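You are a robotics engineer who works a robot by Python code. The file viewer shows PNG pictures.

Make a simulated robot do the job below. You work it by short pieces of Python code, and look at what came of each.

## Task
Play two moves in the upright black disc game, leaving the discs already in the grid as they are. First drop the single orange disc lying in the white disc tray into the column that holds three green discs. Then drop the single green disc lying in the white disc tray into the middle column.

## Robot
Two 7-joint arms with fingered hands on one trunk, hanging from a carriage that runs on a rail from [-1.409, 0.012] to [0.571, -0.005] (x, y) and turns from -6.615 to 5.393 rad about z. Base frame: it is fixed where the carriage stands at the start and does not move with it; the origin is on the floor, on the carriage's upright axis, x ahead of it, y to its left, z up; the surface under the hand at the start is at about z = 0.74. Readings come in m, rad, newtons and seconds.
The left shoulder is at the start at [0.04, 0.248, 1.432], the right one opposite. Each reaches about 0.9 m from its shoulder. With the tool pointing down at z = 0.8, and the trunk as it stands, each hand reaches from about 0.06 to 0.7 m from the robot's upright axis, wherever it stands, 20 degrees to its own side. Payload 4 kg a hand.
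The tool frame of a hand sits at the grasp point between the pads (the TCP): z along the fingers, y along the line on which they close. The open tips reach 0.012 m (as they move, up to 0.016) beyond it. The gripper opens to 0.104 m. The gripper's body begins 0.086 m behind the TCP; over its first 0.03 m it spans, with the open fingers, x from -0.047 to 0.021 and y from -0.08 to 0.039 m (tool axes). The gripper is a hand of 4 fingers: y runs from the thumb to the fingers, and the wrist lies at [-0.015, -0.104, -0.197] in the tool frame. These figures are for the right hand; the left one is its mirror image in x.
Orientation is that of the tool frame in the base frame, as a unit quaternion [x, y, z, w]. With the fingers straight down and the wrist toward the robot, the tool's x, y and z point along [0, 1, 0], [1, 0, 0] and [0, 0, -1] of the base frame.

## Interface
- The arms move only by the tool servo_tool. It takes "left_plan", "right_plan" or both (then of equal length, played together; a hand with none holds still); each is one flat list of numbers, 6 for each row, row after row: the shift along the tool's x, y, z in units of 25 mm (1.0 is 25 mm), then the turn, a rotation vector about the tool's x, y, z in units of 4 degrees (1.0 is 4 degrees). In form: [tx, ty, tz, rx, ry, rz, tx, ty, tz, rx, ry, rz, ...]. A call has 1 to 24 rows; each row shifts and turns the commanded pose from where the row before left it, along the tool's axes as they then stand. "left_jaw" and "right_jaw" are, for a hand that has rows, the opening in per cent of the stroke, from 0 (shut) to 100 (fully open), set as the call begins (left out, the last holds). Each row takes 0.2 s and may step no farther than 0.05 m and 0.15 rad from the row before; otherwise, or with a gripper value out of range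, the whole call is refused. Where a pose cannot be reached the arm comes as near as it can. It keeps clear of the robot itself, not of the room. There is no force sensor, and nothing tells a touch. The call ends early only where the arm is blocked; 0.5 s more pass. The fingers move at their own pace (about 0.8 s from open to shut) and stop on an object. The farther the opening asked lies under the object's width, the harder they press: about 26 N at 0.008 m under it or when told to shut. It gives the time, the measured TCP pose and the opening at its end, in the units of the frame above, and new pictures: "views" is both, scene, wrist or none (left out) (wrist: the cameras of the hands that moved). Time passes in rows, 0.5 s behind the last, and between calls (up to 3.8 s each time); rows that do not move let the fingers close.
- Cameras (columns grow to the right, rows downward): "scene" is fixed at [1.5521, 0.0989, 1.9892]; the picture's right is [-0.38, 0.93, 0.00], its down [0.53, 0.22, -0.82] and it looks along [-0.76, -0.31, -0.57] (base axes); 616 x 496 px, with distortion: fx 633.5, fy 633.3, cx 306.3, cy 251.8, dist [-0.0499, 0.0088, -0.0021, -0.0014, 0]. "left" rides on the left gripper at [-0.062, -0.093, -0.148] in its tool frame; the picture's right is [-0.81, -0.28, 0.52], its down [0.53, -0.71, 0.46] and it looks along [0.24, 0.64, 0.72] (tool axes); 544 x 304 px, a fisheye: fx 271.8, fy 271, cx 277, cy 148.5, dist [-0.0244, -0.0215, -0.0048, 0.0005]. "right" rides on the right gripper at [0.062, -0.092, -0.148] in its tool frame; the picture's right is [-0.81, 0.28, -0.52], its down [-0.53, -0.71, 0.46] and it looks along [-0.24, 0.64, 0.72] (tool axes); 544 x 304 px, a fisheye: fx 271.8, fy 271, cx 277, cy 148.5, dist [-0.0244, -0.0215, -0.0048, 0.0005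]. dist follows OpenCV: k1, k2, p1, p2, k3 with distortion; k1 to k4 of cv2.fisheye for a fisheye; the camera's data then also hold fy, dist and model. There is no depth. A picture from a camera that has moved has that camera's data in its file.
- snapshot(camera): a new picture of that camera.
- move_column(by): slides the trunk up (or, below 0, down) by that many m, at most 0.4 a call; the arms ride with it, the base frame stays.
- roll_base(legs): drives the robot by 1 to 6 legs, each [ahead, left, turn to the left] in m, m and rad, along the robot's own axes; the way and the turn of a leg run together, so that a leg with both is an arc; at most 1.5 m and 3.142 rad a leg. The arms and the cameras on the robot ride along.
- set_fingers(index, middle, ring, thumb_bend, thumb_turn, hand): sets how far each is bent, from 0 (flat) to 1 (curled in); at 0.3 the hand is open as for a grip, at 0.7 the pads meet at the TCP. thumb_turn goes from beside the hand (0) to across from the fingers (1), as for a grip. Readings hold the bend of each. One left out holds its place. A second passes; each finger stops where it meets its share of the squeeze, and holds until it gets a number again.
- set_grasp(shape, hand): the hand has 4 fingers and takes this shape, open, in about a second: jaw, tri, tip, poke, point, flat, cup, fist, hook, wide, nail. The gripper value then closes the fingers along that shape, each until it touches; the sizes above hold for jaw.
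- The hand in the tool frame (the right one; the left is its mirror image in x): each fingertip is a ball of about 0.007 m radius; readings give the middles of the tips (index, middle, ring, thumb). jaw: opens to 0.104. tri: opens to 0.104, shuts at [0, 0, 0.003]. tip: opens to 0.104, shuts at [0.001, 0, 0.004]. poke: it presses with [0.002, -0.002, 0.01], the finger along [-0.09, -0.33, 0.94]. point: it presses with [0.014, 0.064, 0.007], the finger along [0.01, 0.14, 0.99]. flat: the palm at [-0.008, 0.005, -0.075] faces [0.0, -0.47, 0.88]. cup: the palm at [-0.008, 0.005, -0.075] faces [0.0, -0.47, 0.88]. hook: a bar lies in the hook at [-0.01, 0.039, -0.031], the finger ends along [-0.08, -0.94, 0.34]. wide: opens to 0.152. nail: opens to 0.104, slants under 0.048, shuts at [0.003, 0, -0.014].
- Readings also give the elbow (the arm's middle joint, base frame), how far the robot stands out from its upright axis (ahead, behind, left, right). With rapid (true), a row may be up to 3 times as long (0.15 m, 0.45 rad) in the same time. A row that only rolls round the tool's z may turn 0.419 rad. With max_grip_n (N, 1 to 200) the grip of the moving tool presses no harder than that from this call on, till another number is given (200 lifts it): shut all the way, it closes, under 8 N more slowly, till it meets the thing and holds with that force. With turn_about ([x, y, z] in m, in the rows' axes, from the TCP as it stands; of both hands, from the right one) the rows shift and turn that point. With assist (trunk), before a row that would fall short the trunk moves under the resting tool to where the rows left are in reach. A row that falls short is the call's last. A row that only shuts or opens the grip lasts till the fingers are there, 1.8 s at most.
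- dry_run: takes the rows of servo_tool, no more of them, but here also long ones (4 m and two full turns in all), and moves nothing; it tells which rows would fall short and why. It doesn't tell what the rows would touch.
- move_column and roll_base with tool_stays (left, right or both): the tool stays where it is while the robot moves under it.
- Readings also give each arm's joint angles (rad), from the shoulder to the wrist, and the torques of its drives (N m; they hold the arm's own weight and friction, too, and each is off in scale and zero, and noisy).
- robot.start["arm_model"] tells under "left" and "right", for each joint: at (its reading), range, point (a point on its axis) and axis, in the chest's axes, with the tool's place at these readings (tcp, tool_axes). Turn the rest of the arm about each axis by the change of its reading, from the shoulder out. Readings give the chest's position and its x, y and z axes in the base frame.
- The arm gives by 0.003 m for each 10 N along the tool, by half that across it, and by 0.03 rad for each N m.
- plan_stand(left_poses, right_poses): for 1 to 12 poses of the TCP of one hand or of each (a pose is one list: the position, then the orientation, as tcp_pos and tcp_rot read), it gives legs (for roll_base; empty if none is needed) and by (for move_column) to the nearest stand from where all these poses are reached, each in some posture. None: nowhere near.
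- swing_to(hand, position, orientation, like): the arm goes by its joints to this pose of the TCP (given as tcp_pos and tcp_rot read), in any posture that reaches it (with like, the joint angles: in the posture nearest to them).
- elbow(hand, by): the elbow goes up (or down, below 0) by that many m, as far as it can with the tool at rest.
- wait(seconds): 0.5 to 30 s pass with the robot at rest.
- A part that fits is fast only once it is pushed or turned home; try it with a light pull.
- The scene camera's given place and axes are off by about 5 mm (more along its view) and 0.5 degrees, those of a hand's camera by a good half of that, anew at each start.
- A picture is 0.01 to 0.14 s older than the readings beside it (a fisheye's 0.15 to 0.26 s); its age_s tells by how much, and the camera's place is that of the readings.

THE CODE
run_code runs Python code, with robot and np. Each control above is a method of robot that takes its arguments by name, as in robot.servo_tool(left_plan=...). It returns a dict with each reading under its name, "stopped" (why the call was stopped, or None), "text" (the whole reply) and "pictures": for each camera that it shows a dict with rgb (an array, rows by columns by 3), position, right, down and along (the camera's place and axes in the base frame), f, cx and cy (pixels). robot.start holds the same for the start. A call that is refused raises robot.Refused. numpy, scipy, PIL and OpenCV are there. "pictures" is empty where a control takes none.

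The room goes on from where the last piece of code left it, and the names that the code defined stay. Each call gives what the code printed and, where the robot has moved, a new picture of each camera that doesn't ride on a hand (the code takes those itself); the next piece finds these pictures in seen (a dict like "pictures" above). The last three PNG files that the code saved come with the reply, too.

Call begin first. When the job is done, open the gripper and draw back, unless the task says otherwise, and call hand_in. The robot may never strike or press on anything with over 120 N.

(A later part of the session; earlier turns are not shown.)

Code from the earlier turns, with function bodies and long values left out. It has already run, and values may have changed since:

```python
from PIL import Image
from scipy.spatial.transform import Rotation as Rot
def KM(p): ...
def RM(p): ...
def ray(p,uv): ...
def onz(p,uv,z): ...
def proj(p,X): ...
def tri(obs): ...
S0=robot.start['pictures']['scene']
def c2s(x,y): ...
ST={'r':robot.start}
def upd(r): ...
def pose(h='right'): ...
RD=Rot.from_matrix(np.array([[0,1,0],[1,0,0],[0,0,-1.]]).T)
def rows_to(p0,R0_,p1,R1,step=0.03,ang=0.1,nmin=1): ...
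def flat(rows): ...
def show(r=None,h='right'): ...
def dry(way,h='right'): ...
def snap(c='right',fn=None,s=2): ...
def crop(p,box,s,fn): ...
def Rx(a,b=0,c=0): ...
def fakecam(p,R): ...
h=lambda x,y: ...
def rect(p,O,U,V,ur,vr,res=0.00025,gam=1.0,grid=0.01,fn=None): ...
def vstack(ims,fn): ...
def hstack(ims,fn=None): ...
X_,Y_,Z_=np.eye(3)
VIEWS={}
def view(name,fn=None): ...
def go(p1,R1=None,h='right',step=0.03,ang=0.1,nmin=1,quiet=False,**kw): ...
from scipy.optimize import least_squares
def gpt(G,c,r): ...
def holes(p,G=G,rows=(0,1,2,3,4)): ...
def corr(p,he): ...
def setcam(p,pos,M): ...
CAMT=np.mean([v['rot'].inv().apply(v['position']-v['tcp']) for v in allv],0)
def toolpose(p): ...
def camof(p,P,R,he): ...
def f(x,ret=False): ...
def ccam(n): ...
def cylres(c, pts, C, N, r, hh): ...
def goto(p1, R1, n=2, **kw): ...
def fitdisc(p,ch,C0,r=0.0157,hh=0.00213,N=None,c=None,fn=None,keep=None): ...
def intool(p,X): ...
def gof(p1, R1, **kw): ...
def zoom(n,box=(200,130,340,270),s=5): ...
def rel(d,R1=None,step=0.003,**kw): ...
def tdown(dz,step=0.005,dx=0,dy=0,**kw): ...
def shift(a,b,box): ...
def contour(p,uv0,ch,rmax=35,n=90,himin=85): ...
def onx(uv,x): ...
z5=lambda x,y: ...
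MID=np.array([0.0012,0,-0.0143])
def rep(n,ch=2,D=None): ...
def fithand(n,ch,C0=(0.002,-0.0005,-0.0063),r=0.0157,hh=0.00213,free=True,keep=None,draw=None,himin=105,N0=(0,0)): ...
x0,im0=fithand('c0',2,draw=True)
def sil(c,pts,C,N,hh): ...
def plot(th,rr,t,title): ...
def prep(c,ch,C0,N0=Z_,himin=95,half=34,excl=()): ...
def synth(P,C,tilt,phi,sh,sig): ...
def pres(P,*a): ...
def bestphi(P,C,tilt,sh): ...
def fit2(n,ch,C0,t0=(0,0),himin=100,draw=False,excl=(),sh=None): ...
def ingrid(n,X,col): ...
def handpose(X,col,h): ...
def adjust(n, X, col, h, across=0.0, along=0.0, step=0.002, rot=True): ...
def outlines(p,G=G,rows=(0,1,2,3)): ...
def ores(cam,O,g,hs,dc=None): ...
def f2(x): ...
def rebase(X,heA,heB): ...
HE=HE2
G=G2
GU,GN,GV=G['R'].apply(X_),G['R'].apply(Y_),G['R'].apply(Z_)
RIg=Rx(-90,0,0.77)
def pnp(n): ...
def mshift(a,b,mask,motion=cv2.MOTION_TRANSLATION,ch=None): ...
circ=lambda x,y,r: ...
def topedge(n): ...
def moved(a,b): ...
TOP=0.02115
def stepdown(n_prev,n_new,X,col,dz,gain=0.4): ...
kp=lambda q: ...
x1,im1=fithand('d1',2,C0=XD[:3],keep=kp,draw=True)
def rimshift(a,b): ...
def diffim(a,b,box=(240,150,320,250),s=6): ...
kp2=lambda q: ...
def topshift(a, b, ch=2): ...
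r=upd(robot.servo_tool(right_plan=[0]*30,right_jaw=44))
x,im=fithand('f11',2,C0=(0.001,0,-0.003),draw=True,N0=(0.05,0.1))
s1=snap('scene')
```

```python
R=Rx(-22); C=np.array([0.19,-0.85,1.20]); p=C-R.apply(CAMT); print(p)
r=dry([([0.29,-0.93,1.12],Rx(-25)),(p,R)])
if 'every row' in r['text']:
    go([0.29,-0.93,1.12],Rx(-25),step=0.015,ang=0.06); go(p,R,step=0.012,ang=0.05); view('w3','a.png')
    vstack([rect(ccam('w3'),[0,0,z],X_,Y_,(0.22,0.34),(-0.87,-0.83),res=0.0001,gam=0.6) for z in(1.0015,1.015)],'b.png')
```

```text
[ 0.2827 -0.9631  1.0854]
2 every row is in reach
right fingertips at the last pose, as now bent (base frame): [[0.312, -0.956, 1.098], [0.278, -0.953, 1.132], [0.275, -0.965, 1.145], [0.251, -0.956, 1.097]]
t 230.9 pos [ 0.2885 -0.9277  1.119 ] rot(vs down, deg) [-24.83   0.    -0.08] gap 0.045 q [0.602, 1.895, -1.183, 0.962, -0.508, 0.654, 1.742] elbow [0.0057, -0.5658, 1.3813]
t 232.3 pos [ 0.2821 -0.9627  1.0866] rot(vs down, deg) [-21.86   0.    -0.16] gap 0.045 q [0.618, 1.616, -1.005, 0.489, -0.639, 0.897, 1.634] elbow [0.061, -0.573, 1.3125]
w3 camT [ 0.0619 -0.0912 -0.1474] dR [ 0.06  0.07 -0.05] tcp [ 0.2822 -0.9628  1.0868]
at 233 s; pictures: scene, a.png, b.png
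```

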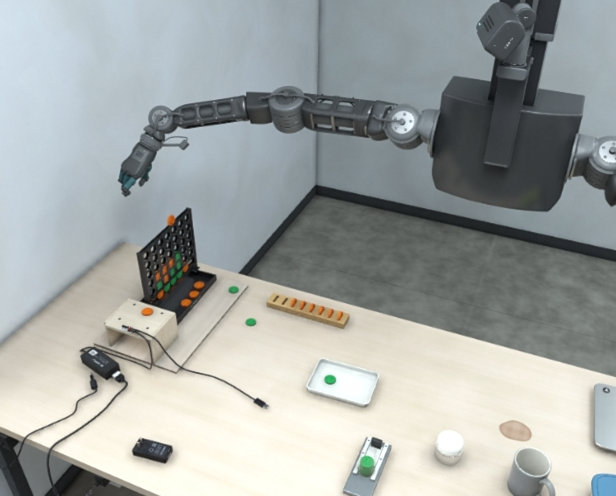

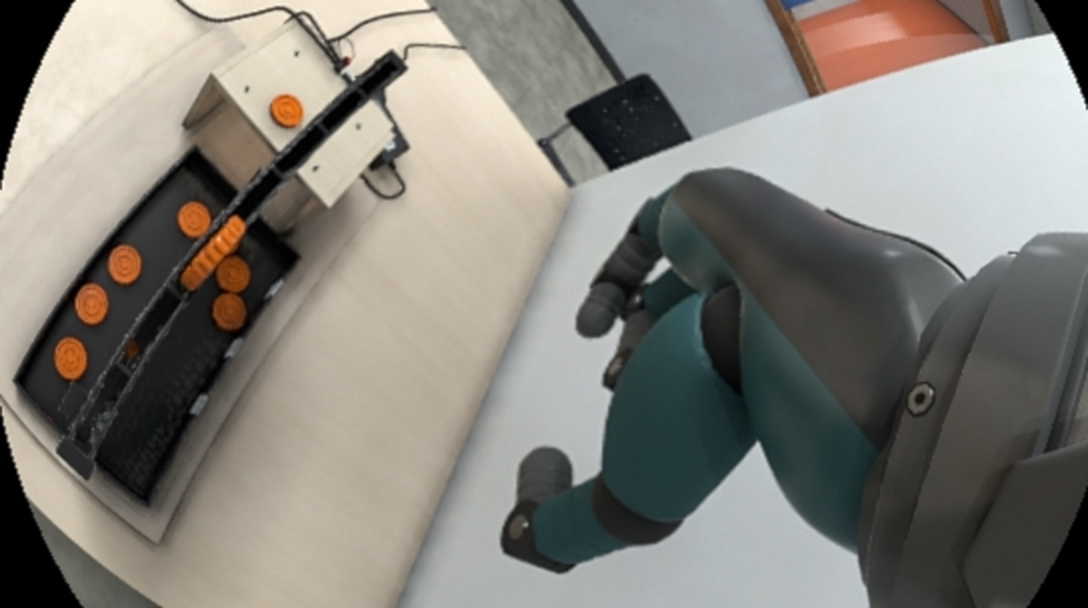

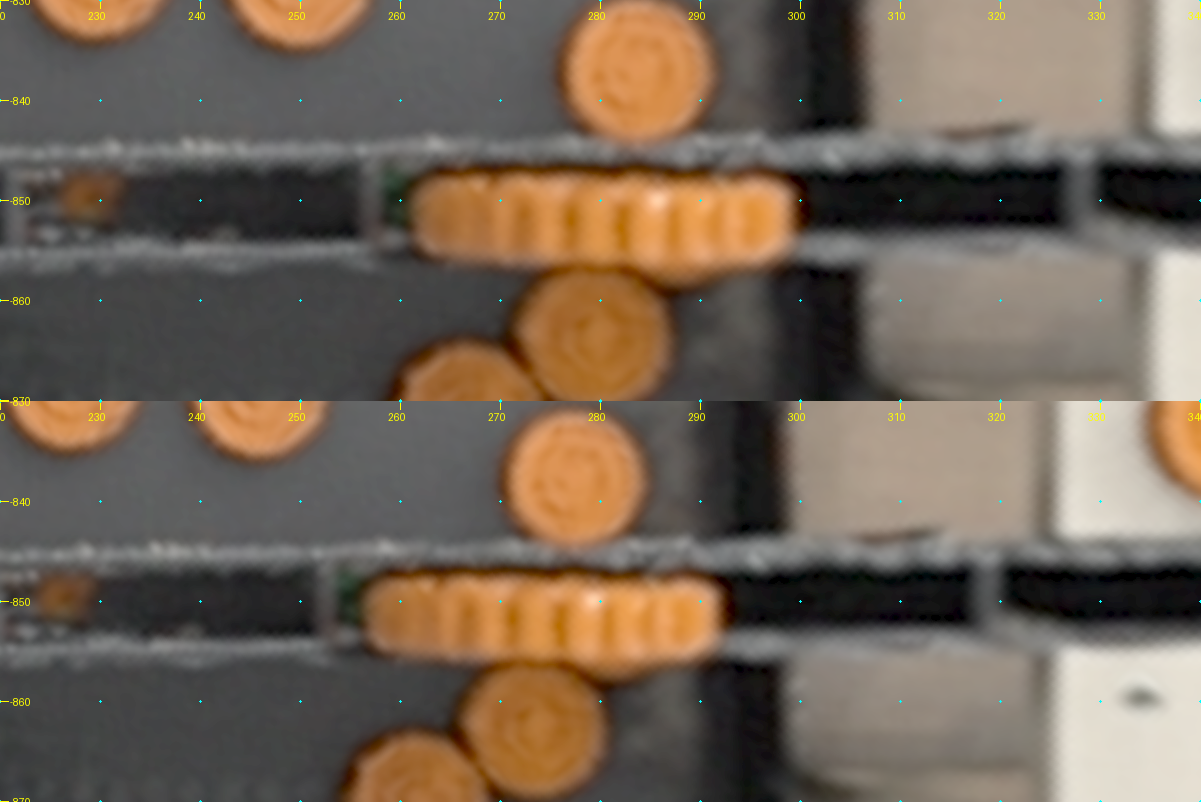

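```python
go([0.29,-0.92,1.125],Rx(-27),step=0.015,ang=0.06)
go([0.28,-0.83,1.11],Rx(-65),step=0.015,ang=0.06,right_jaw=0)
go([0.2745,-0.85,1.075],RIg,step=0.012,ang=0.05); view('x0'); print(VIEWS['x0']['tips'])
TIPM=(VIEWS['x0']['tips'][0]+VIEWS['x0']['tips'][3])/2
def tipgrid(n):
    P,R=pnp(n); t=G['R'].inv().apply(P+R.apply(TIPM)-G['o'])-[COL*G['px'],0,TOP]; print('  tips vs slot mouth (mm)',(t*1000).round(1),ST['r']['right_joint torques']); return t,P,R
def tipto(n,tgt,step=0.004):
    t,P,R=tipgrid(n); d=R.inv().apply(G['R'].apply(np.array(tgt)-t)); tdown(d[2],dx=d[0],dy=d[1],step=step)
COL=-1
tipto('x0',[0,-0.001,0.040]); view('x1','a.png'); tipgrid('x1')
```

```text
t 234.2 pos [ 0.2911 -0.9208  1.1236] rot(vs down, deg) [-27.07  -0.08  -0.08] gap 0.045 q [0.616, 1.941, -1.213, 1.066, -0.534, 0.565, 1.766] elbow [-0.0052, -0.5629, 1.3945]
t 237.1 pos [ 0.2787 -0.8305  1.1104] rot(vs down, deg) [-64.82  -0.17   0.34] gap 0.002 q [0.171, 2.243, -1.264, 1.897, -0.449, -0.686, 1.632] elbow [0.0205, -0.5223, 1.4945]
t 239.3 pos [ 0.2753 -0.8504  1.0755] rot(vs down, deg) [-90.06  -0.54   0.27] gap 0.0001 q [0.072, 1.944, -1.272, 1.747, -0.548, -1.206, 1.388] elbow [0.0441, -0.5634, 1.4045]
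x0 camT [ 0.0626 -0.0936 -0.1494] dR [-0.11 -0.02 -0.12] tcp [ 0.2754 -0.8503  1.0755]
[[ 0.0041  0.0046 -0.0134]
 [-0.0079 -0.0025 -0.0576]
 [-0.0259 -0.0047 -0.0642]
 [ 0.0026 -0.0074 -0.0153]]
  pnp 334 corr [ 0.1 -0.6 -0.2  1.2  0.   0.7] rms 0.44
  tips vs slot mouth (mm) [-1.1 15.7 70.2] [3.97, 27.17, 2.85, -3.31, -0.16, -1.25, -0.14]
x1 camT [ 0.0621 -0.093  -0.1475] dR [-0.12  0.08 -0.13] tcp [ 0.2775 -0.8665  1.0449]
  pnp 219 corr [-0.4 -0.2 -0.   0.8 -0.1  1.4] rms 0.5
  tips vs slot mouth (mm) [ 0.5 -1.2 40. ] [4.05, 27.71, 2.87, -3.65, -0.15, -1.3, -0.13]
at 243 s; pictures: scene, a.png
```

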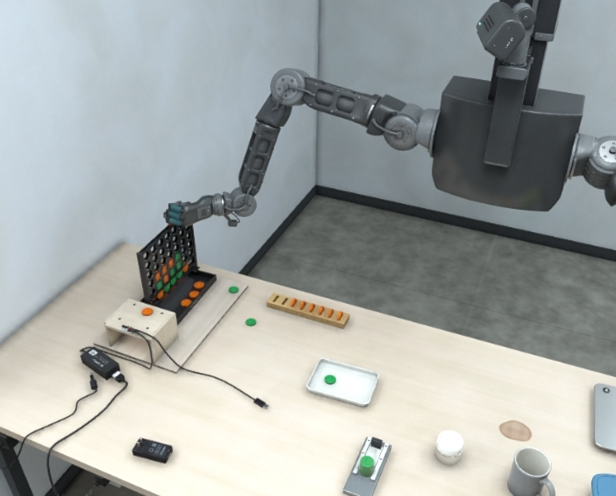

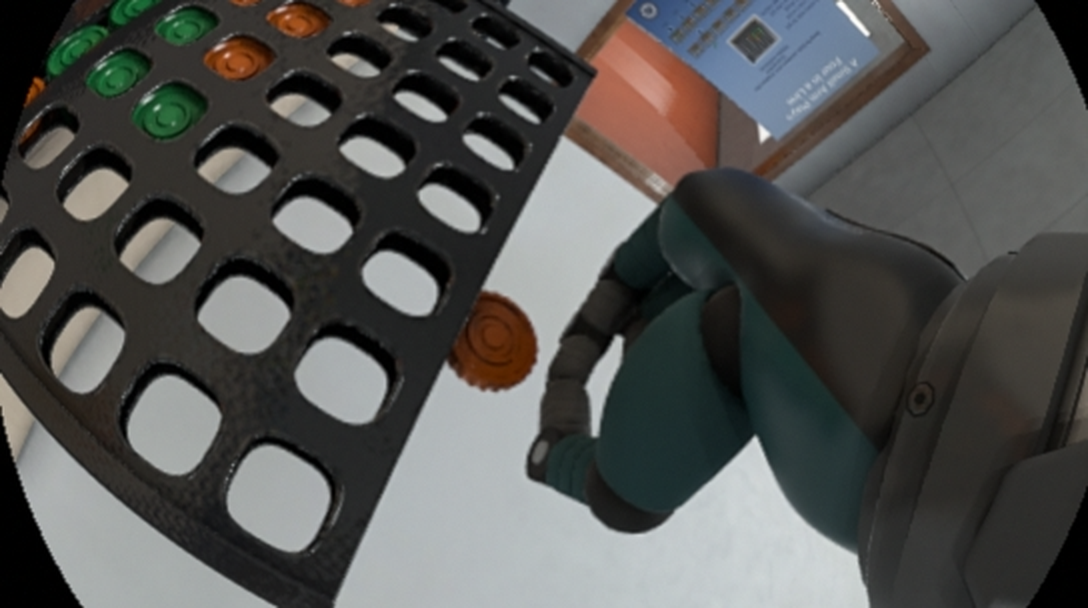

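```python
def orange_px(n,box=(215,130,300,215),ch=2):
    img=VIEWS[n]['rgb'][box[1]:box[3],box[0]:box[2]].astype(int)
    return int(((img[...,0]-np.maximum(img[...,1],img[...,2]))>30).sum()) if ch==2 else int(((img[...,1]-np.maximum(img[...,0],img[...,2]))>15).sum())
tipto('x1',[0,0,0.0345],step=0.002); view('x2'); tipgrid('x2'); ns=['x2']
for i in range(6):
    tdown(0,dx=0.0015,step=0.001); n='x%d'%(3+i); view(n); ns.append(n); tipgrid(n); k=orange_px(n); print('  orange px',k)
    if k<200 or ST['r']['right_joint torques'][5]>-0.5: break
hstack([zoom(n,(210,130,320,240),4) for n in ns[-3:]],'a.png')
Image.fromarray(VIEWS[ns[-1]]['rgb']).resize((1088,608),Image.LANCZOS).save('b.png')
```

```text
pnp 219 corr [-0.4 -0.2 -0.   0.8 -0.1  1.4] rms 0.5
  tips vs slot mouth (mm) [ 0.5 -1.2 40. ] [4.05, 27.71, 2.87, -3.65, -0.15, -1.3, -0.13]
x2 camT [ 0.0625 -0.0924 -0.1487] dR [-0.07  0.06 -0.12] tcp [ 0.2756 -0.866   1.0401]
  pnp 240 corr [ 0.4 -0.2 -0.6  0.8 -0.2  1.7] rms 0.48
  tips vs slot mouth (mm) [-0.3 -0.  34.5] [4.15, 27.1, 2.65, -4.04, -0.18, -1.29, -0.02]
x3 camT [ 0.0638 -0.0928 -0.1482] dR [-0.11  0.08 -0.06] tcp [ 0.2773 -0.8668  1.0384]
  pnp 240 corr [-1.   0.6  0.2  1.1  0.2  1.4] rms 0.48
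  tips vs slot mouth (mm) [-0.2 -0.3 32.9] [3.74, 27.04, 2.7, -3.07, -0.09, -1.07, -0.11]
  orange px 1183
x4 camT [ 0.0637 -0.0916 -0.1469] dR [-0.12  0.13 -0.17] tcp [ 0.2765 -0.8662  1.0385]
  pnp 240 corr [-0.2 -0.5 -0.5  1.2 -0.6  0.4] rms 0.46
  tips vs slot mouth (mm) [ 0.5 -1.5 32.3] [3.38, 24.44, 2.35, -2.92, 0.0, -0.48, -0.06]
  orange px 1179
at 247 s; pictures: scene, a.png, b.png
```

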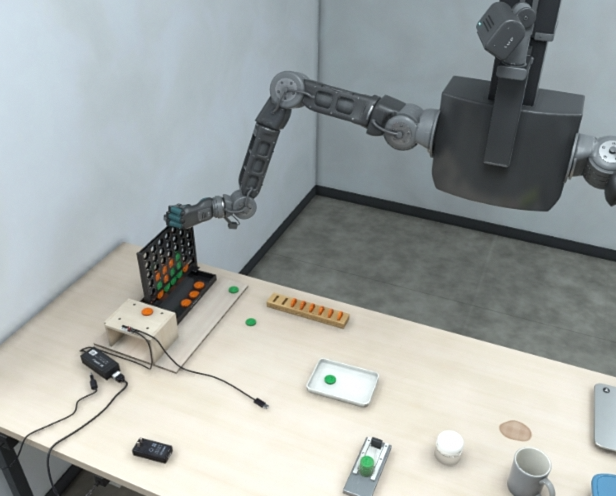

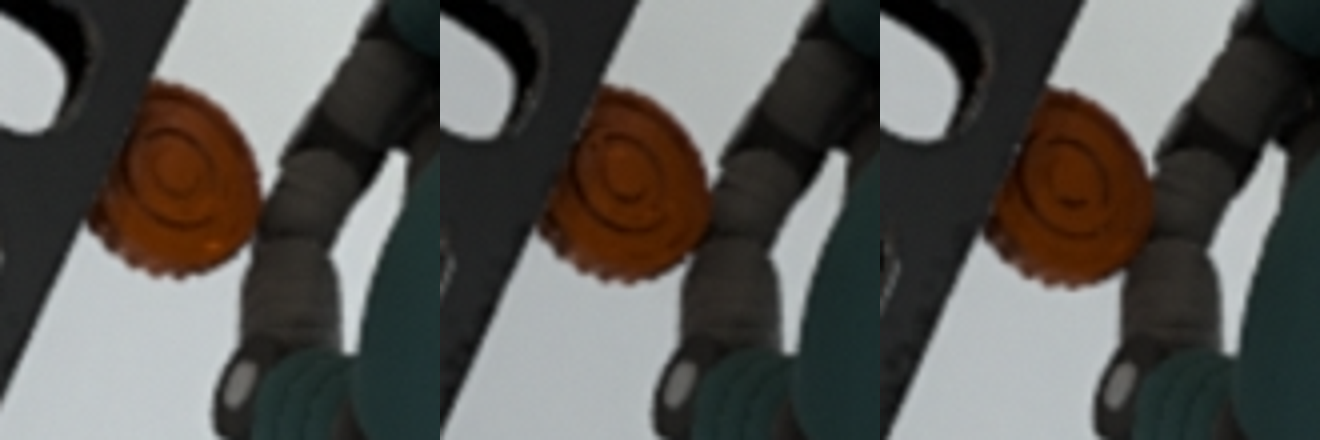

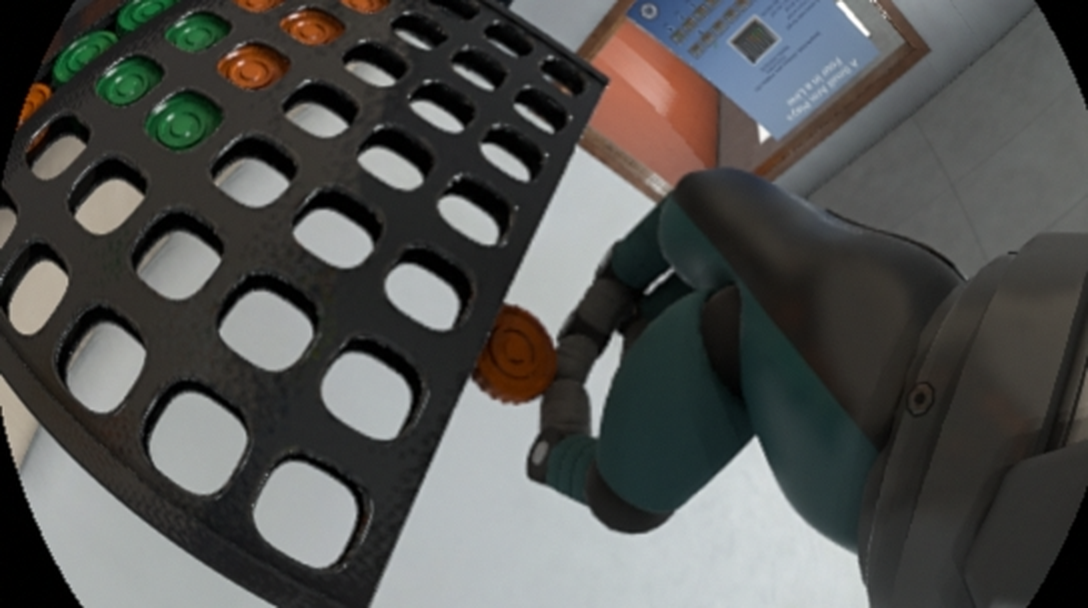

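```python
def discgrid(n,ch=2,z0=0.010):
    # centre of the disc's face in the grid frame, from its outline, taking it to be in the slot's plane
    P,R=pnp(n); c=camof(VIEWS[n],P,R,HE); C0=G['o']+G['R'].apply([COL*G['px'],-0.001,TOP+z0])
    pts=contour(c,proj(c,C0),ch,rmax=42,n=180,himin=105)
    s=least_squares(lambda x:cylres(c,pts,C0+GU*x[0]+GV*x[1],GN,x[2],0.0025)/0.0002,[0,0,0.0156],x_scale=0.001,loss='soft_l1')
    print('  disc along, up, r',(s.x*1000+[0,z0*1000,0]).round(2),len(pts))
for n in('x1','x2','x3','x4'): discgrid(n)
ns=['x4']
tdown(-0.001,dx=-0.001,step=0.001); view('y0'); tipgrid('y0'); discgrid('y0'); ns.append('y0')
for i in range(3):
    if orange_px(ns[-1])<200: break
    tdown(-0.0012,step=0.001); n='y%d'%(1+i); view(n); ns.append(n); tipgrid(n); k=orange_px(n); print('  orange px',k)
    if k>200: discgrid(n)
hstack([zoom(n,(210,130,320,240),4) for n in ns[-3:]],'a.png')
Image.fromarray(VIEWS[ns[-1]]['rgb']).resize((1088,608),Image.LANCZOS).save('b.png')
```

```text
pnp 219 corr [-0.4 -0.2 -0.   0.8 -0.1  1.4] rms 0.5
  disc along, up, r [-0.46 10.5  15.22] 119
  pnp 240 corr [ 0.4 -0.2 -0.6  0.8 -0.2  1.7] rms 0.48
  disc along, up, r [-0.44 10.54 15.22] 104
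  pnp 240 corr [-1.   0.6  0.2  1.1  0.2  1.4] rms 0.48
  disc along, up, r [-0.4  10.49 15.22] 88
  pnp 240 corr [-0.2 -0.5 -0.5  1.2 -0.6  0.4] rms 0.46
  disc along, up, r [-0.8 10.1 15.2] 83
y0 camT [ 0.0615 -0.0921 -0.1497] dR [-0.09  0.09 -0.11] tcp [ 0.2759 -0.8654  1.0375]
  pnp 240 corr [ 0.3 -0.9 -0.1 -0.4  1.4  1.6] rms 0.45
  tips vs slot mouth (mm) [ 0.   0.3 32.8] [3.73, 25.39, 2.3, -3.44, -0.02, -0.88, -0.1]
  pnp 240 corr [ 0.3 -0.9 -0.1 -0.4  1.4  1.6] rms 0.45
  disc along, up, r [-0.2  10.63 15.22] 89
y1 camT [ 0.0639 -0.0913 -0.1474] dR [-0.09  0.17 -0.1 ] tcp [ 0.2755 -0.8629  1.0377]
  pnp 239 corr [-0.3 -0.3 -0.   0.1  0.2  1.5] rms 0.44
  tips vs slot mouth (mm) [-0.5  2.3 31.8] [4.23, 27.53, 2.78, -3.84, -0.16, -1.23, -0.1]
  orange px 0
at 250 s; pictures: scene, a.png, b.png
```

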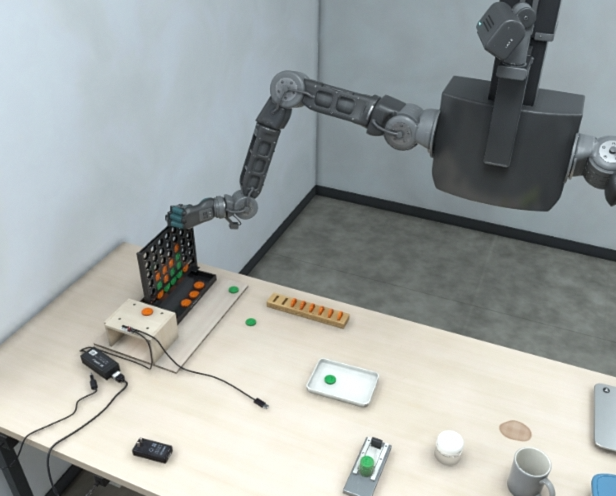

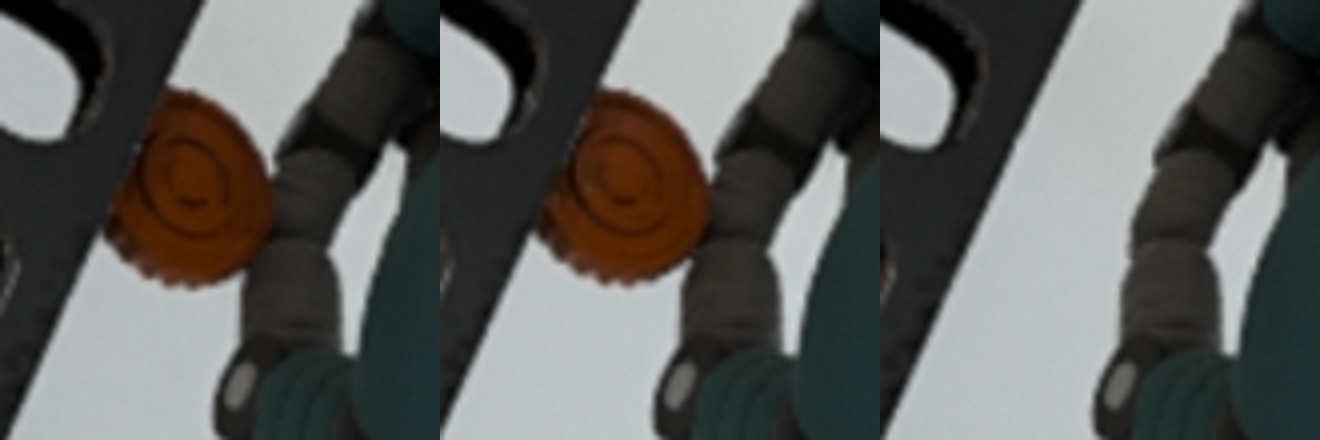

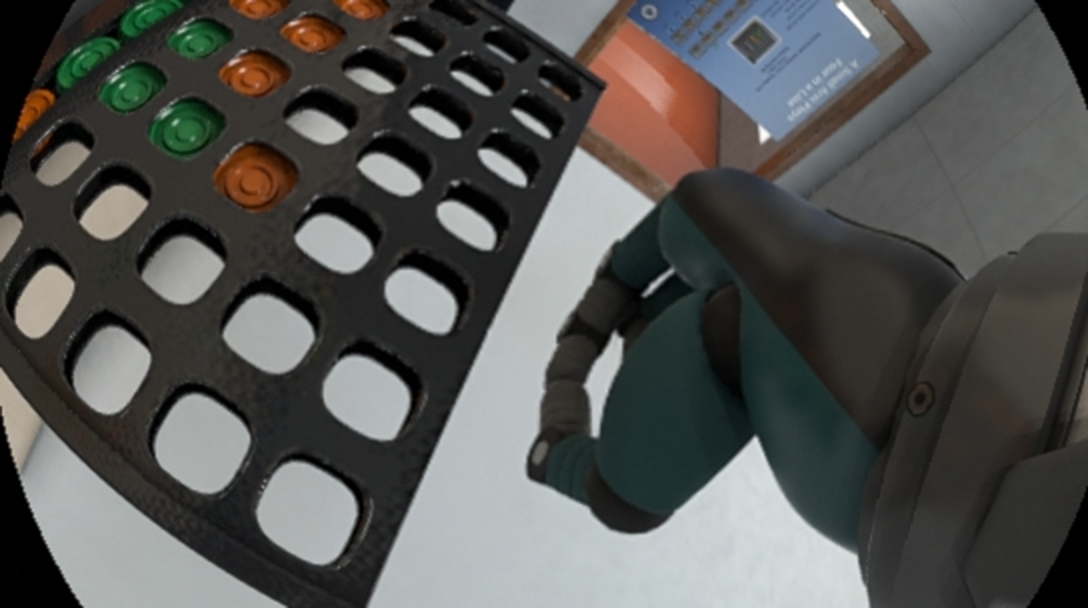

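```python
for n in('d1','f0','f1'): fithand(n,2,C0=(0.001,0,-0.004),keep=kp2,r=0.01522,hh=0.0025)
tdown(-0.005,dx=-0.015); tdown(-0.07,dx=-0.01,step=0.015); view('z0','a.png')
dry([([0.33,-0.55,1.05],Rx(-40)),([0.42,-0.32,0.92],Rx(0,0,20)),([0.41,-0.33,0.80],Rx(0,0,38)),([0.436,-0.288,0.737],Rx(0,0,38))])
go([0.33,-0.55,1.05],Rx(-40),step=0.025,ang=0.08)
go([0.42,-0.33,0.92],Rx(0,0,20),step=0.025,ang=0.08,right_jaw=40)
RG=Rx(0,0,38)*Rot.from_euler('x',-2.5,degrees=True)
go([0.43,-0.33,0.80],RG,step=0.02); v=view('z1','b.png')
Dg=np.array([0.436,-0.288,0.7452])
C,pts,e=fitdisc(v,0,Dg); print(C,len(pts),e.std(),onz(ccam(v),proj(ccam(v),C),0.7452))
rect(ccam('z1'),[0,0,0.757],X_,Y_,(0.34,0.52),(-0.36,-0.13),res=0.0003,fn='c.png')
```

```text
d1 C [ 2.86 -1.76 -6.8 ] tilt x,y deg [0.5 3.4] sd [0.17 0.31 0.45] [0.7 0.7] 112 1.18
f0 C [ 1.95 -2.33 -6.94] tilt x,y deg [3.6 3.7] sd [0.19 0.33 0.48] [0.7 0.6] 107 1.01
f1 C [ 2.03 -2.02 -5.94] tilt x,y deg [4.1 5. ] sd [0.21 0.37 0.54] [0.8 0.7] 108 1.19
z0 camT [ 0.0614 -0.0924 -0.1492] dR [-0.12  0.17 -0.02] tcp [ 0.275  -0.7893  1.063 ]
9 every row is in reach
right fingertips at the last pose, as now bent (base frame): [[0.434, -0.282, 0.748], [0.437, -0.296, 0.792], [0.446, -0.31, 0.799], [0.428, -0.29, 0.75]]
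t 255.6 pos [ 0.328  -0.5491  1.0472] rot(vs down, deg) [-39.95  -0.08   0.41] gap 0.0001 q [0.26, 2.175, -0.991, 2.47, 0.178, -0.901, 1.276] elbow [0.015, -0.5285, 1.477]
t 258.3 pos [ 0.4237 -0.3321  0.9217] rot(vs down, deg) [-0.41 -0.08 19.7 ] gap 0.0414 q [0.094, 1.457, -0.653, 2.159, 0.745, -0.614, 0.628] elbow [0.0705, -0.5698, 1.2645]
t 260.1 pos [ 0.4298 -0.3281  0.7985] rot(vs down, deg) [ 1.07 -2.23 38.04] gap 0.0414 q [0.227, 1.211, -0.927, 1.761, 1.23, -0.347, -0.278] elbow [0.0868, -0.5421, 1.1886]
z1 camT [ 0.0616 -0.093  -0.1474] dR [-0.06 -0.    0.12] tcp [ 0.4295 -0.3285  0.7989]
[ 0.4378 -0.2874  0.7449] 120 0.886616359886084 [ 0.4377 -0.2874  0.7452]
at 261 s; pictures: scene, a.png, b.png, c.png
```

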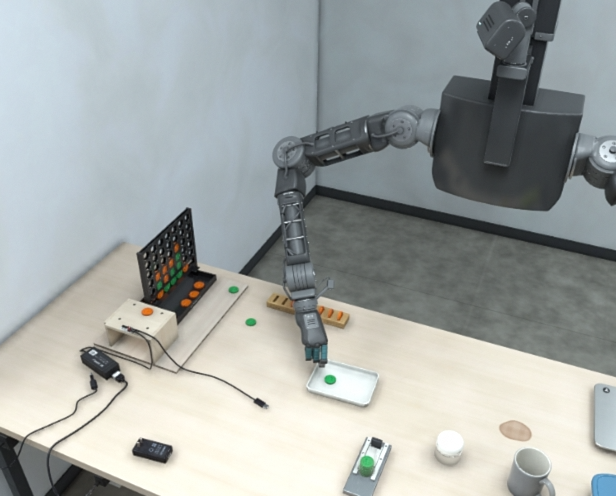

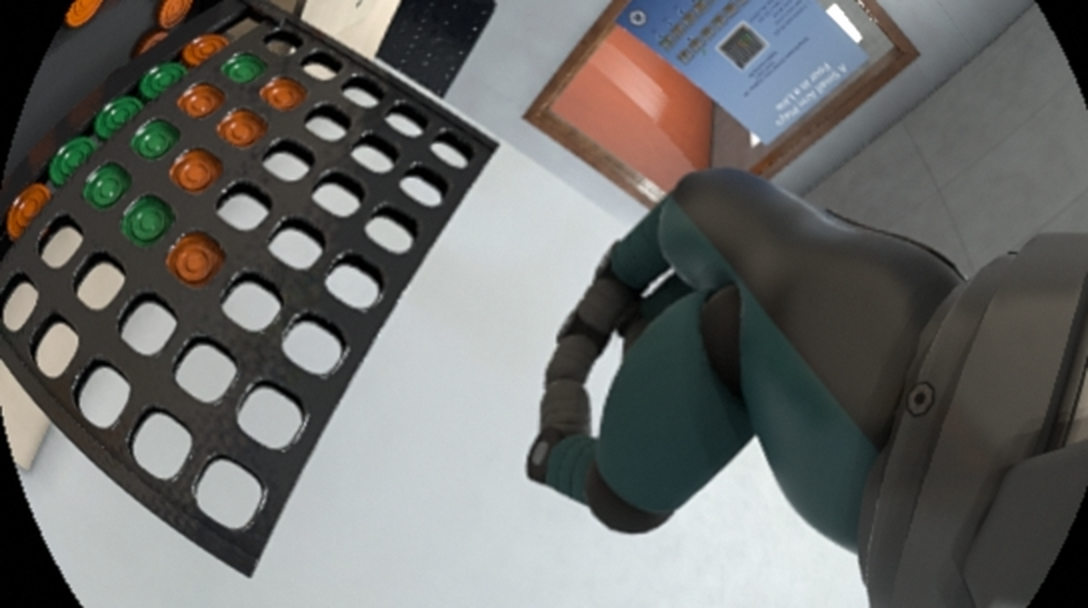

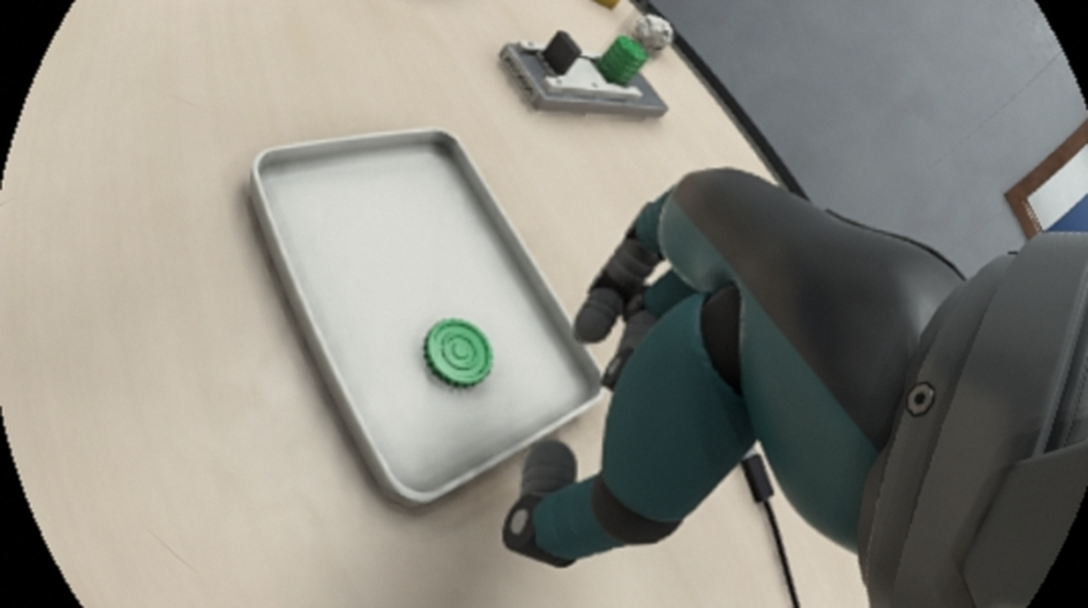

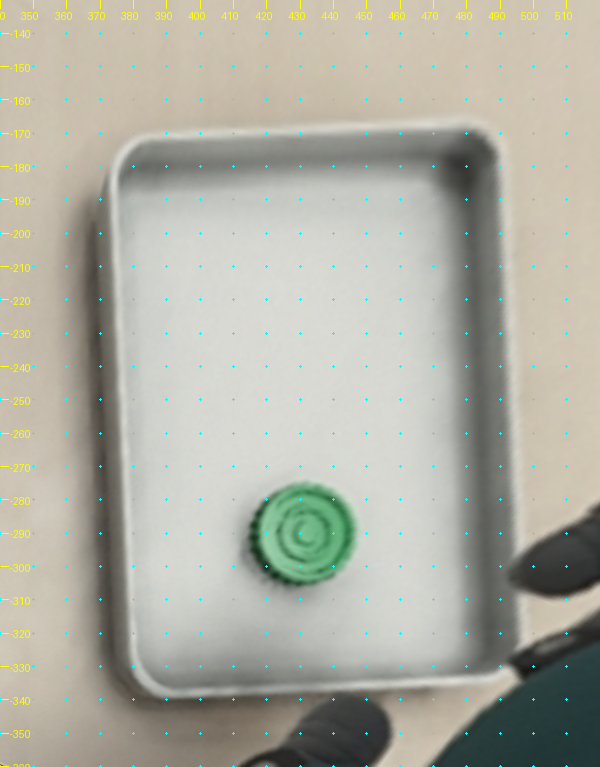

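```python
Dg=np.array([0.4377,-0.2874,0.7450]); ZG=0.7448
def rep(n,ch=0):
    v=VIEWS[n]; P,R=toolpose(v); C,pts,e=fitdisc(v,ch,Dg)
    Cz=onz(ccam(v),proj(ccam(v),C),ZG); M=P+R.apply(MID)
    print('  tipz %.4f'%M[2],'disc',C.round(4),'in tool',(intool(v,C)*1000).round(1),(intool(v,Cz)*1000).round(1),len(pts),v['tips'][0]*1000,v['tips'][3]*1000,ST['r']['right_joint torques'],ST['r']['right_finger_gap'])
    return Cz-M
def wmove(d,step=0.005):
    t=pose()[1].inv().apply(d); tdown(t[2],dx=t[0],dy=t[1],step=step)
MID=np.array([0.0012,0,-0.0143])
gof([*Dg[:2],0.785]-RG.apply(MID),RG,step=0.012); view('G0','a.png'); e=rep('G0')
```

```text
t 262.2 pos [ 0.4373 -0.2877  0.7718] rot(vs down, deg) [ 1.16 -2.15 37.89] gap 0.0414 q [0.218, 1.066, -0.909, 1.714, 1.014, -0.398, -0.14] elbow [0.0983, -0.5216, 1.1429]
G0 camT [ 0.0616 -0.0918 -0.1479] dR [-0.02 -0.06 -0.11] tcp [ 0.4372 -0.2872  0.7716]
  tipz 0.7856 disc [ 0.4375 -0.2875  0.7439] in tool [-0.4 -1.6 27.3] [-0.1 -2.  26.4] 102 [  0.7  27.6 -14. ] [  1.  -29.1 -14.7] [7.95, 13.73, 5.02, 5.12, 0.04, 0.72, -0.17] 0.0414
at 263 s; pictures: scene, a.png
```

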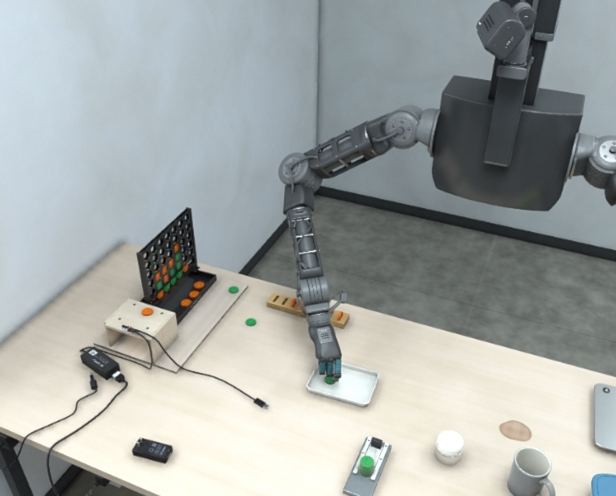

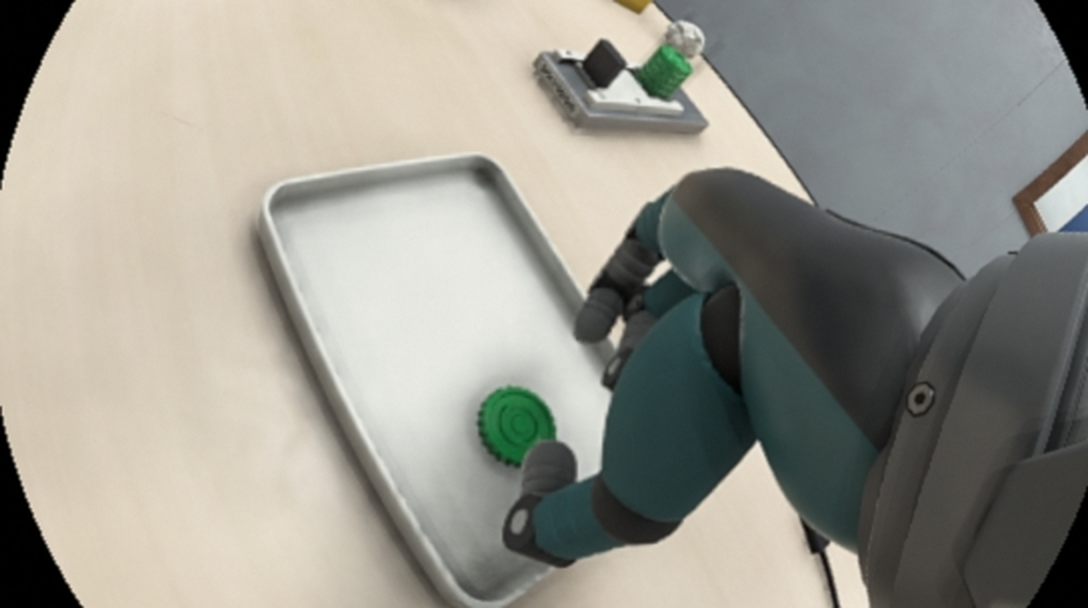

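```python
MID=np.array([0.002,-0.0005,-0.0143]); e=rep('G0')
wmove([e[0],e[1],-0.023]); view('G1'); e=rep('G1')
assert np.hypot(e[0],e[1])<0.003
wmove([0.6*e[0],0.6*e[1],-0.007]); view('G2'); e=rep('G2'); ns=['G2']
for i in range(6):
    wmove([0,0,-0.0013]); n='G%d'%(3+i); view(n); e=rep(n); ns.append(n)
    tq=ST['r']['right_joint torques']
    if tq[5]<0.35: break
hstack([zoom(n,(220,140,340,290),4) for n in ns[-3:]],'a.png')
```

```text
tipz 0.7855 disc [ 0.4375 -0.2875  0.7439] in tool [-0.4 -1.6 27.3] [-0.1 -2.  26.4] 102 [  0.7  27.6 -14. ] [  1.  -29.1 -14.7] [7.95, 13.73, 5.02, 5.12, 0.04, 0.72, -0.17] 0.0414
G1 camT [ 0.0625 -0.0951 -0.1491] dR [ 0.03  0.08 -0.16] tcp [ 0.4409 -0.2893  0.7478]
  tipz 0.7622 disc [ 0.4383 -0.2882  0.7438] in tool [ 2.  -0.3  4.2] [ 2.4 -1.   3.1] 103 [  0.7  27.6 -14. ] [  1.  -29.1 -14.7] [8.4, 14.41, 4.64, 5.03, -0.01, 0.73, -0.12] 0.0414
G2 camT [ 0.062  -0.0942 -0.1478] dR [-0.06 -0.05 -0.02] tcp [ 0.4401 -0.2888  0.7432]
  tipz 0.7571 disc [ 0.4385 -0.2873  0.7444] in tool [ 2.1  0.4 -1.6] [ 2.3  0.1 -2. ] 99 [  0.7  27.6 -14. ] [  1.  -29.1 -14.7] [8.49, 13.34, 5.07, 5.45, -0.02, 0.74, -0.11] 0.0414
G3 camT [ 0.0622 -0.0931 -0.1472] dR [-0.02 -0.07 -0.09] tcp [ 0.4397 -0.2888  0.7405]
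  tipz 0.7541 disc [ 0.4385 -0.287   0.7435] in tool [ 2.1  0.4 -3.7] [ 2.7 -0.4 -5. ] 78 [  0.7  27.6 -14. ] [  1.  -29.1 -14.7] [8.38, 13.73, 4.53, 5.17, 0.03, 0.69, -0.12] 0.0414
G4 camT [ 0.0619 -0.0937 -0.1488] dR [-0.06 -0.08 -0.04] tcp [ 0.4401 -0.2896  0.7391]
  tipz 0.7535 disc [ 0.4392 -0.2881  0.7433] in tool [ 1.8  0.8 -4. ] [ 2.5 -0.2 -5.6] 62 [  0.7  27.6 -14. ] [  1.  -29.1 -14.7] [8.61, 13.56, 4.54, 5.15, 0.04, 0.69, -0.18] 0.0414
G5 camT [ 0.0624 -0.091  -0.1478] dR [-0.04 -0.11 -0.21] tcp [ 0.4394 -0.2895  0.7375]
  tipz 0.7514 disc [ 0.4394 -0.2868  0.7421] in tool [ 1.9  0.9 -4.9] [ 3.1 -0.8 -7.7] 62 [  0.7  27.6 -14. ] [  1.  -29.1 -14.7] [8.34, 13.48, 4.53, 5.56, 0.01, 0.69, -0.12] 0.0414
G6 camT [ 0.0625 -0.0905 -0.148 ] dR [ 0.11 -0.03 -0.04] tcp [ 0.4396 -0.2896  0.7372]
  tipz 0.7512 disc [ 0.4397 -0.2867  0.742 ] in tool [ 2.   1.  -5.1] [ 3.2 -0.9 -7.9] 65 [  0.7  27.6 -14. ] [  1.  -29.1 -14.7] [8.02, 13.52, 4.47, 4.65, -0.08, 0.49, -0.12] 0.0414
G7 camT [ 0.061  -0.092  -0.1478] dR [ 0.   -0.04 -0.07] tcp [ 0.44   -0.2894  0.7384]
  tipz 0.7523 disc [ 0.4388 -0.2872  0.7433] in tool [ 2.9  0.2 -5.3] [ 3.6 -0.8 -6.8] 59 [  0.7  27.6 -14. ] [  2.  -28.9 -14.7] [6.96, 12.99, 4.06, 3.39, -0.22, 0.32, -0.21] 0.0412
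at 271 s; pictures: scene, a.png
```

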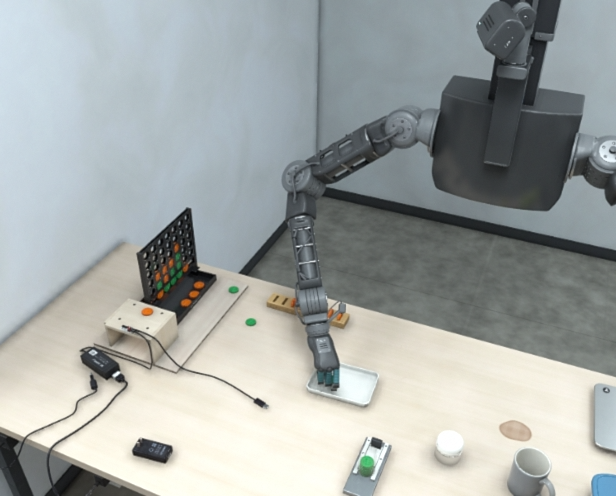

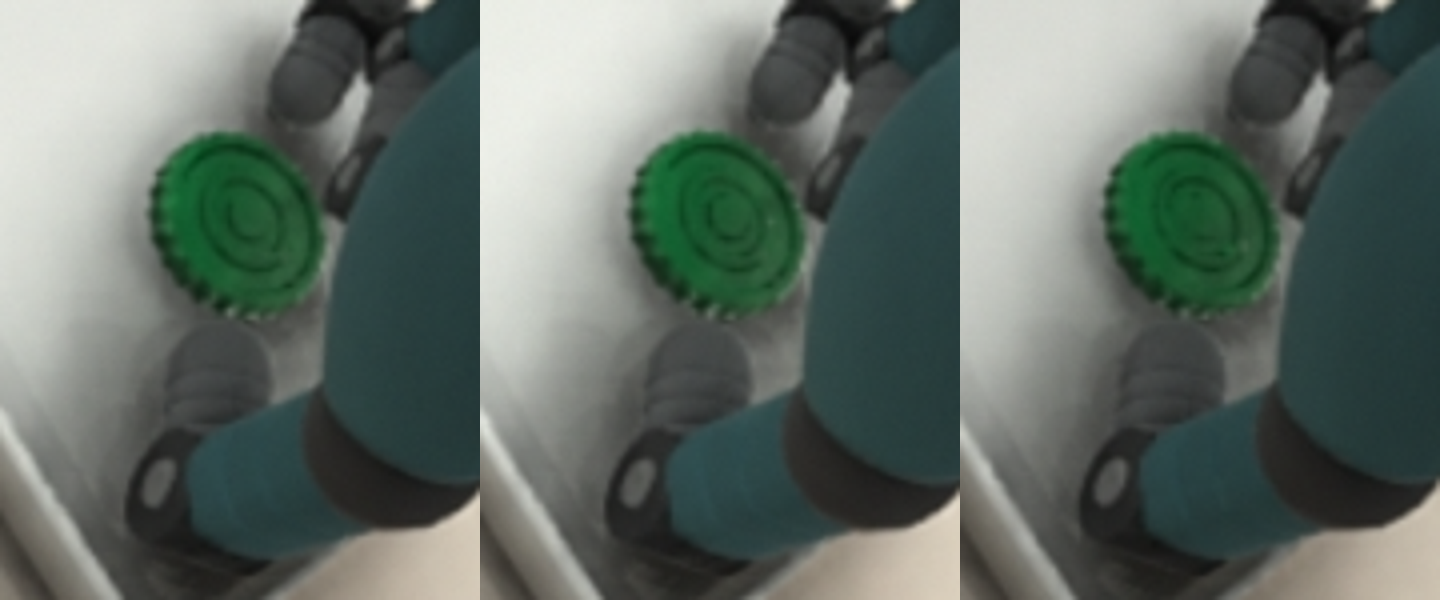

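```python
r=upd(robot.servo_tool(right_plan=[0]*36,right_jaw=0,max_grip_n=5)); print(r['right_finger_gap']); view('G8'); rep('G8')
wmove([0,0,0.009],step=0.009); view('G9'); rep('G9')
hstack([zoom(n,(220,140,340,290),4) for n in('G7','G8','G9')],'a.png')
```

```text
0.0269
G8 camT [ 0.0618 -0.0922 -0.147 ] dR [ 0.06 -0.06  0.08] tcp [ 0.4401 -0.2895  0.7378]
  tipz 0.7513 disc [ 0.4386 -0.2865  0.7426] in tool [ 3.4  0.7 -5.5] [ 4.4 -0.8 -7.8] 72 [  3.5  19.1 -13.9] [  2.  -21.8 -15.3] [7.42, 12.56, 4.27, 4.18, -0.03, 0.39, -0.15] 0.0269
G9 camT [ 0.0626 -0.0931 -0.147 ] dR [ 0.08 -0.02 -0.01] tcp [ 0.44   -0.2905  0.7447]
  tipz 0.7581 disc [ 0.4365 -0.2881  0.75  ] in tool [ 3.8 -0.8 -6.2] [ 1.5  2.6 -0.8] 73 [  1.9  18.6 -15.2] [  2.1 -23.8 -15. ] [8.46, 14.11, 4.57, 4.93, 0.02, 0.71, -0.15] 0.0274
at 275 s; pictures: scene, a.png
```

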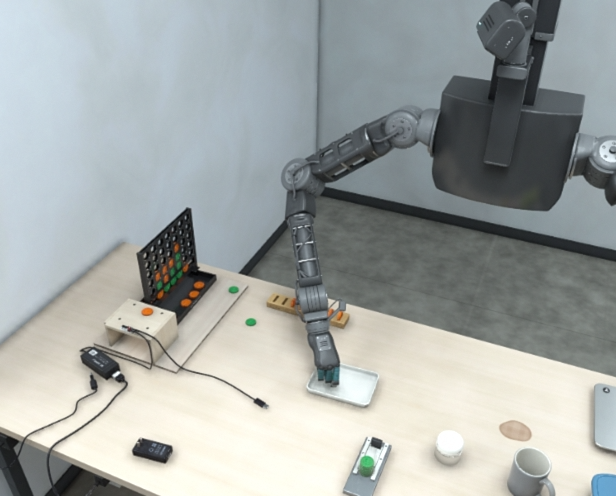

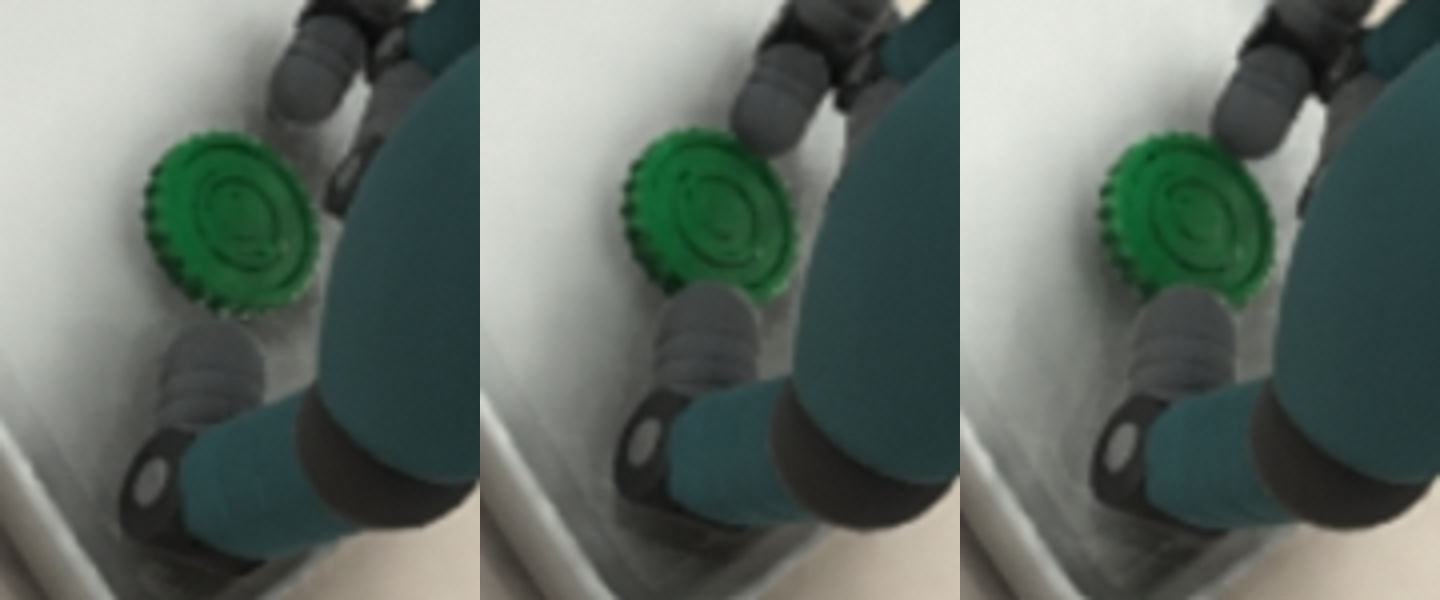

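```python
kp3=lambda q:(np.hypot(q[:,0]-276,q[:,1]-223)>16)
fh=lambda n,**k:fithand(n,0,C0=(0.0035,-0.0015,-0.007),keep=kp3,r=0.01522,hh=0.0025,**k)
wmove([0,0,0.04],step=0.008); view('H0'); fh('H0'); print(ST['r']['right_finger_gap'])
assert ST['r']['right_finger_gap']>0.024
go([0.42,-0.33,0.92],Rx(0,0,20),step=0.015,ang=0.05)
assert ST['r']['right_finger_gap']>0.022
go([0.35,-0.55,1.05],Rx(-40),step=0.015,ang=0.05)
assert ST['r']['right_finger_gap']>0.02
go([0.31,-0.79,1.06],RIg,step=0.015,ang=0.05); view('H1','b.png'); print(ST['r']['right_finger_gap'],VIEWS['H1']['tips'])
x0,im0=fh('H0',draw=True); x1,im1=fh('H1',draw=True); hstack([im0,im1],'a.png')
```

```text
H0 camT [ 0.0595 -0.0928 -0.1477] dR [0.1  0.07 0.13] tcp [ 0.4381 -0.2879  0.784 ]
H0 C [ 4.84 -2.68 -8.88] tilt x,y deg [-0.1 -2.1] sd [0.15 0.25 0.37] [0.5 0.5] 126 0.95
0.0274
t 279.2 pos [ 0.4211 -0.3291  0.9212] rot(vs down, deg) [-0.24 -0.08 20.2 ] gap 0.0274 q [0.037, 1.457, -0.597, 2.162, 0.75, -0.609, 0.616] elbow [0.0678, -0.5685, 1.2612]
t 283.2 pos [ 0.3499 -0.5517  1.0512] rot(vs down, deg) [-39.84   0.33   0.17] gap 0.0001 q [0.183, 2.152, -0.869, 2.419, 0.265, -0.902, 1.239] elbow [0.0288, -0.5342, 1.4744]
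Traceback (most recent call last):
  File "code69", line 9, in <module>
    assert ST['r']['right_finger_gap']>0.02
           ^^^^^^^^^^^^^^^^^^^^^^^^^^^^^^^^
AssertionError
at 283 s; pictures: scene
```

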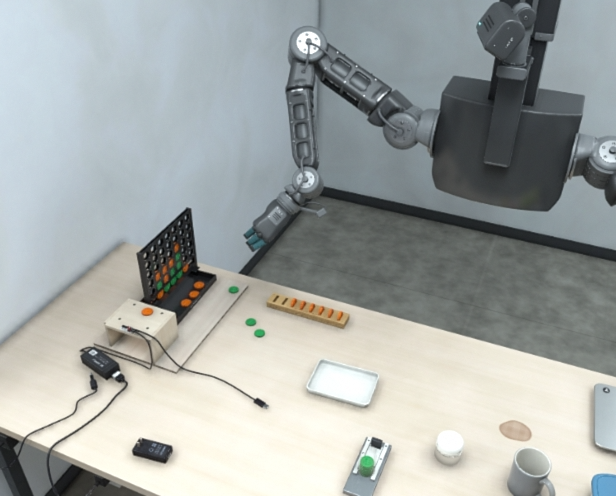

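```python
s1=snap('scene')
hstack([Image.fromarray(s['rgb']).crop((215,275,305,350)).resize((720,600),Image.BICUBIC) for s in (S0,s1)],'a.png')
def gcent(s,u,v):
    img=s['rgb'].astype(float); w=np.clip(img[...,1]-img[...,0]-5,0,None); yy,xx=np.mgrid[:img.shape[0],:img.shape[1]]; w=w*(np.hypot(xx-u,yy-v)<7.5)
    return np.array([(w*xx).sum(),(w*yy).sum()])/w.sum()
print(gcent(S0,250.5,322),gcent(s1,250.5,322),gcent(s1,259,333)); print(onz(s1,gcent(s1,250.5,322),0.744),onz(s1,gcent(s1,259,333),0.744))
go([0.35,-0.60,0.92],Rx(-5),step=0.025,ang=0.08,right_jaw=40)
go([0.35,-0.63,0.83],RD,step=0.02); view('J0','b.png')
```

```text
[250.422  321.4526] [250.4345 321.458 ] [259.0954 332.5301]
[ 0.3066 -0.5898  0.744 ] [ 0.3405 -0.545   0.744 ]
t 285.3 pos [ 0.3511 -0.5998  0.9184] rot(vs down, deg) [-5.27 -0.08  0.08] gap 0.0413 q [0.291, 1.897, -1.189, 1.871, 0.202, -0.07, 1.429] elbow [0.0278, -0.5654, 1.3942]
t 286.7 pos [ 0.3486 -0.6319  0.8289] rot(vs down, deg) [-0.16  0.16 -0.16] gap 0.0413 q [0.546, 1.639, -1.504, 1.52, 0.276, 0.12, 1.304] elbow [0.0475, -0.5763, 1.3098]
J0 camT [ 0.0629 -0.0927 -0.1487] dR [-0.04  0.06  0.09] tcp [ 0.3487 -0.6318  0.8293]
at 287 s; pictures: scene, a.png, b.png
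```

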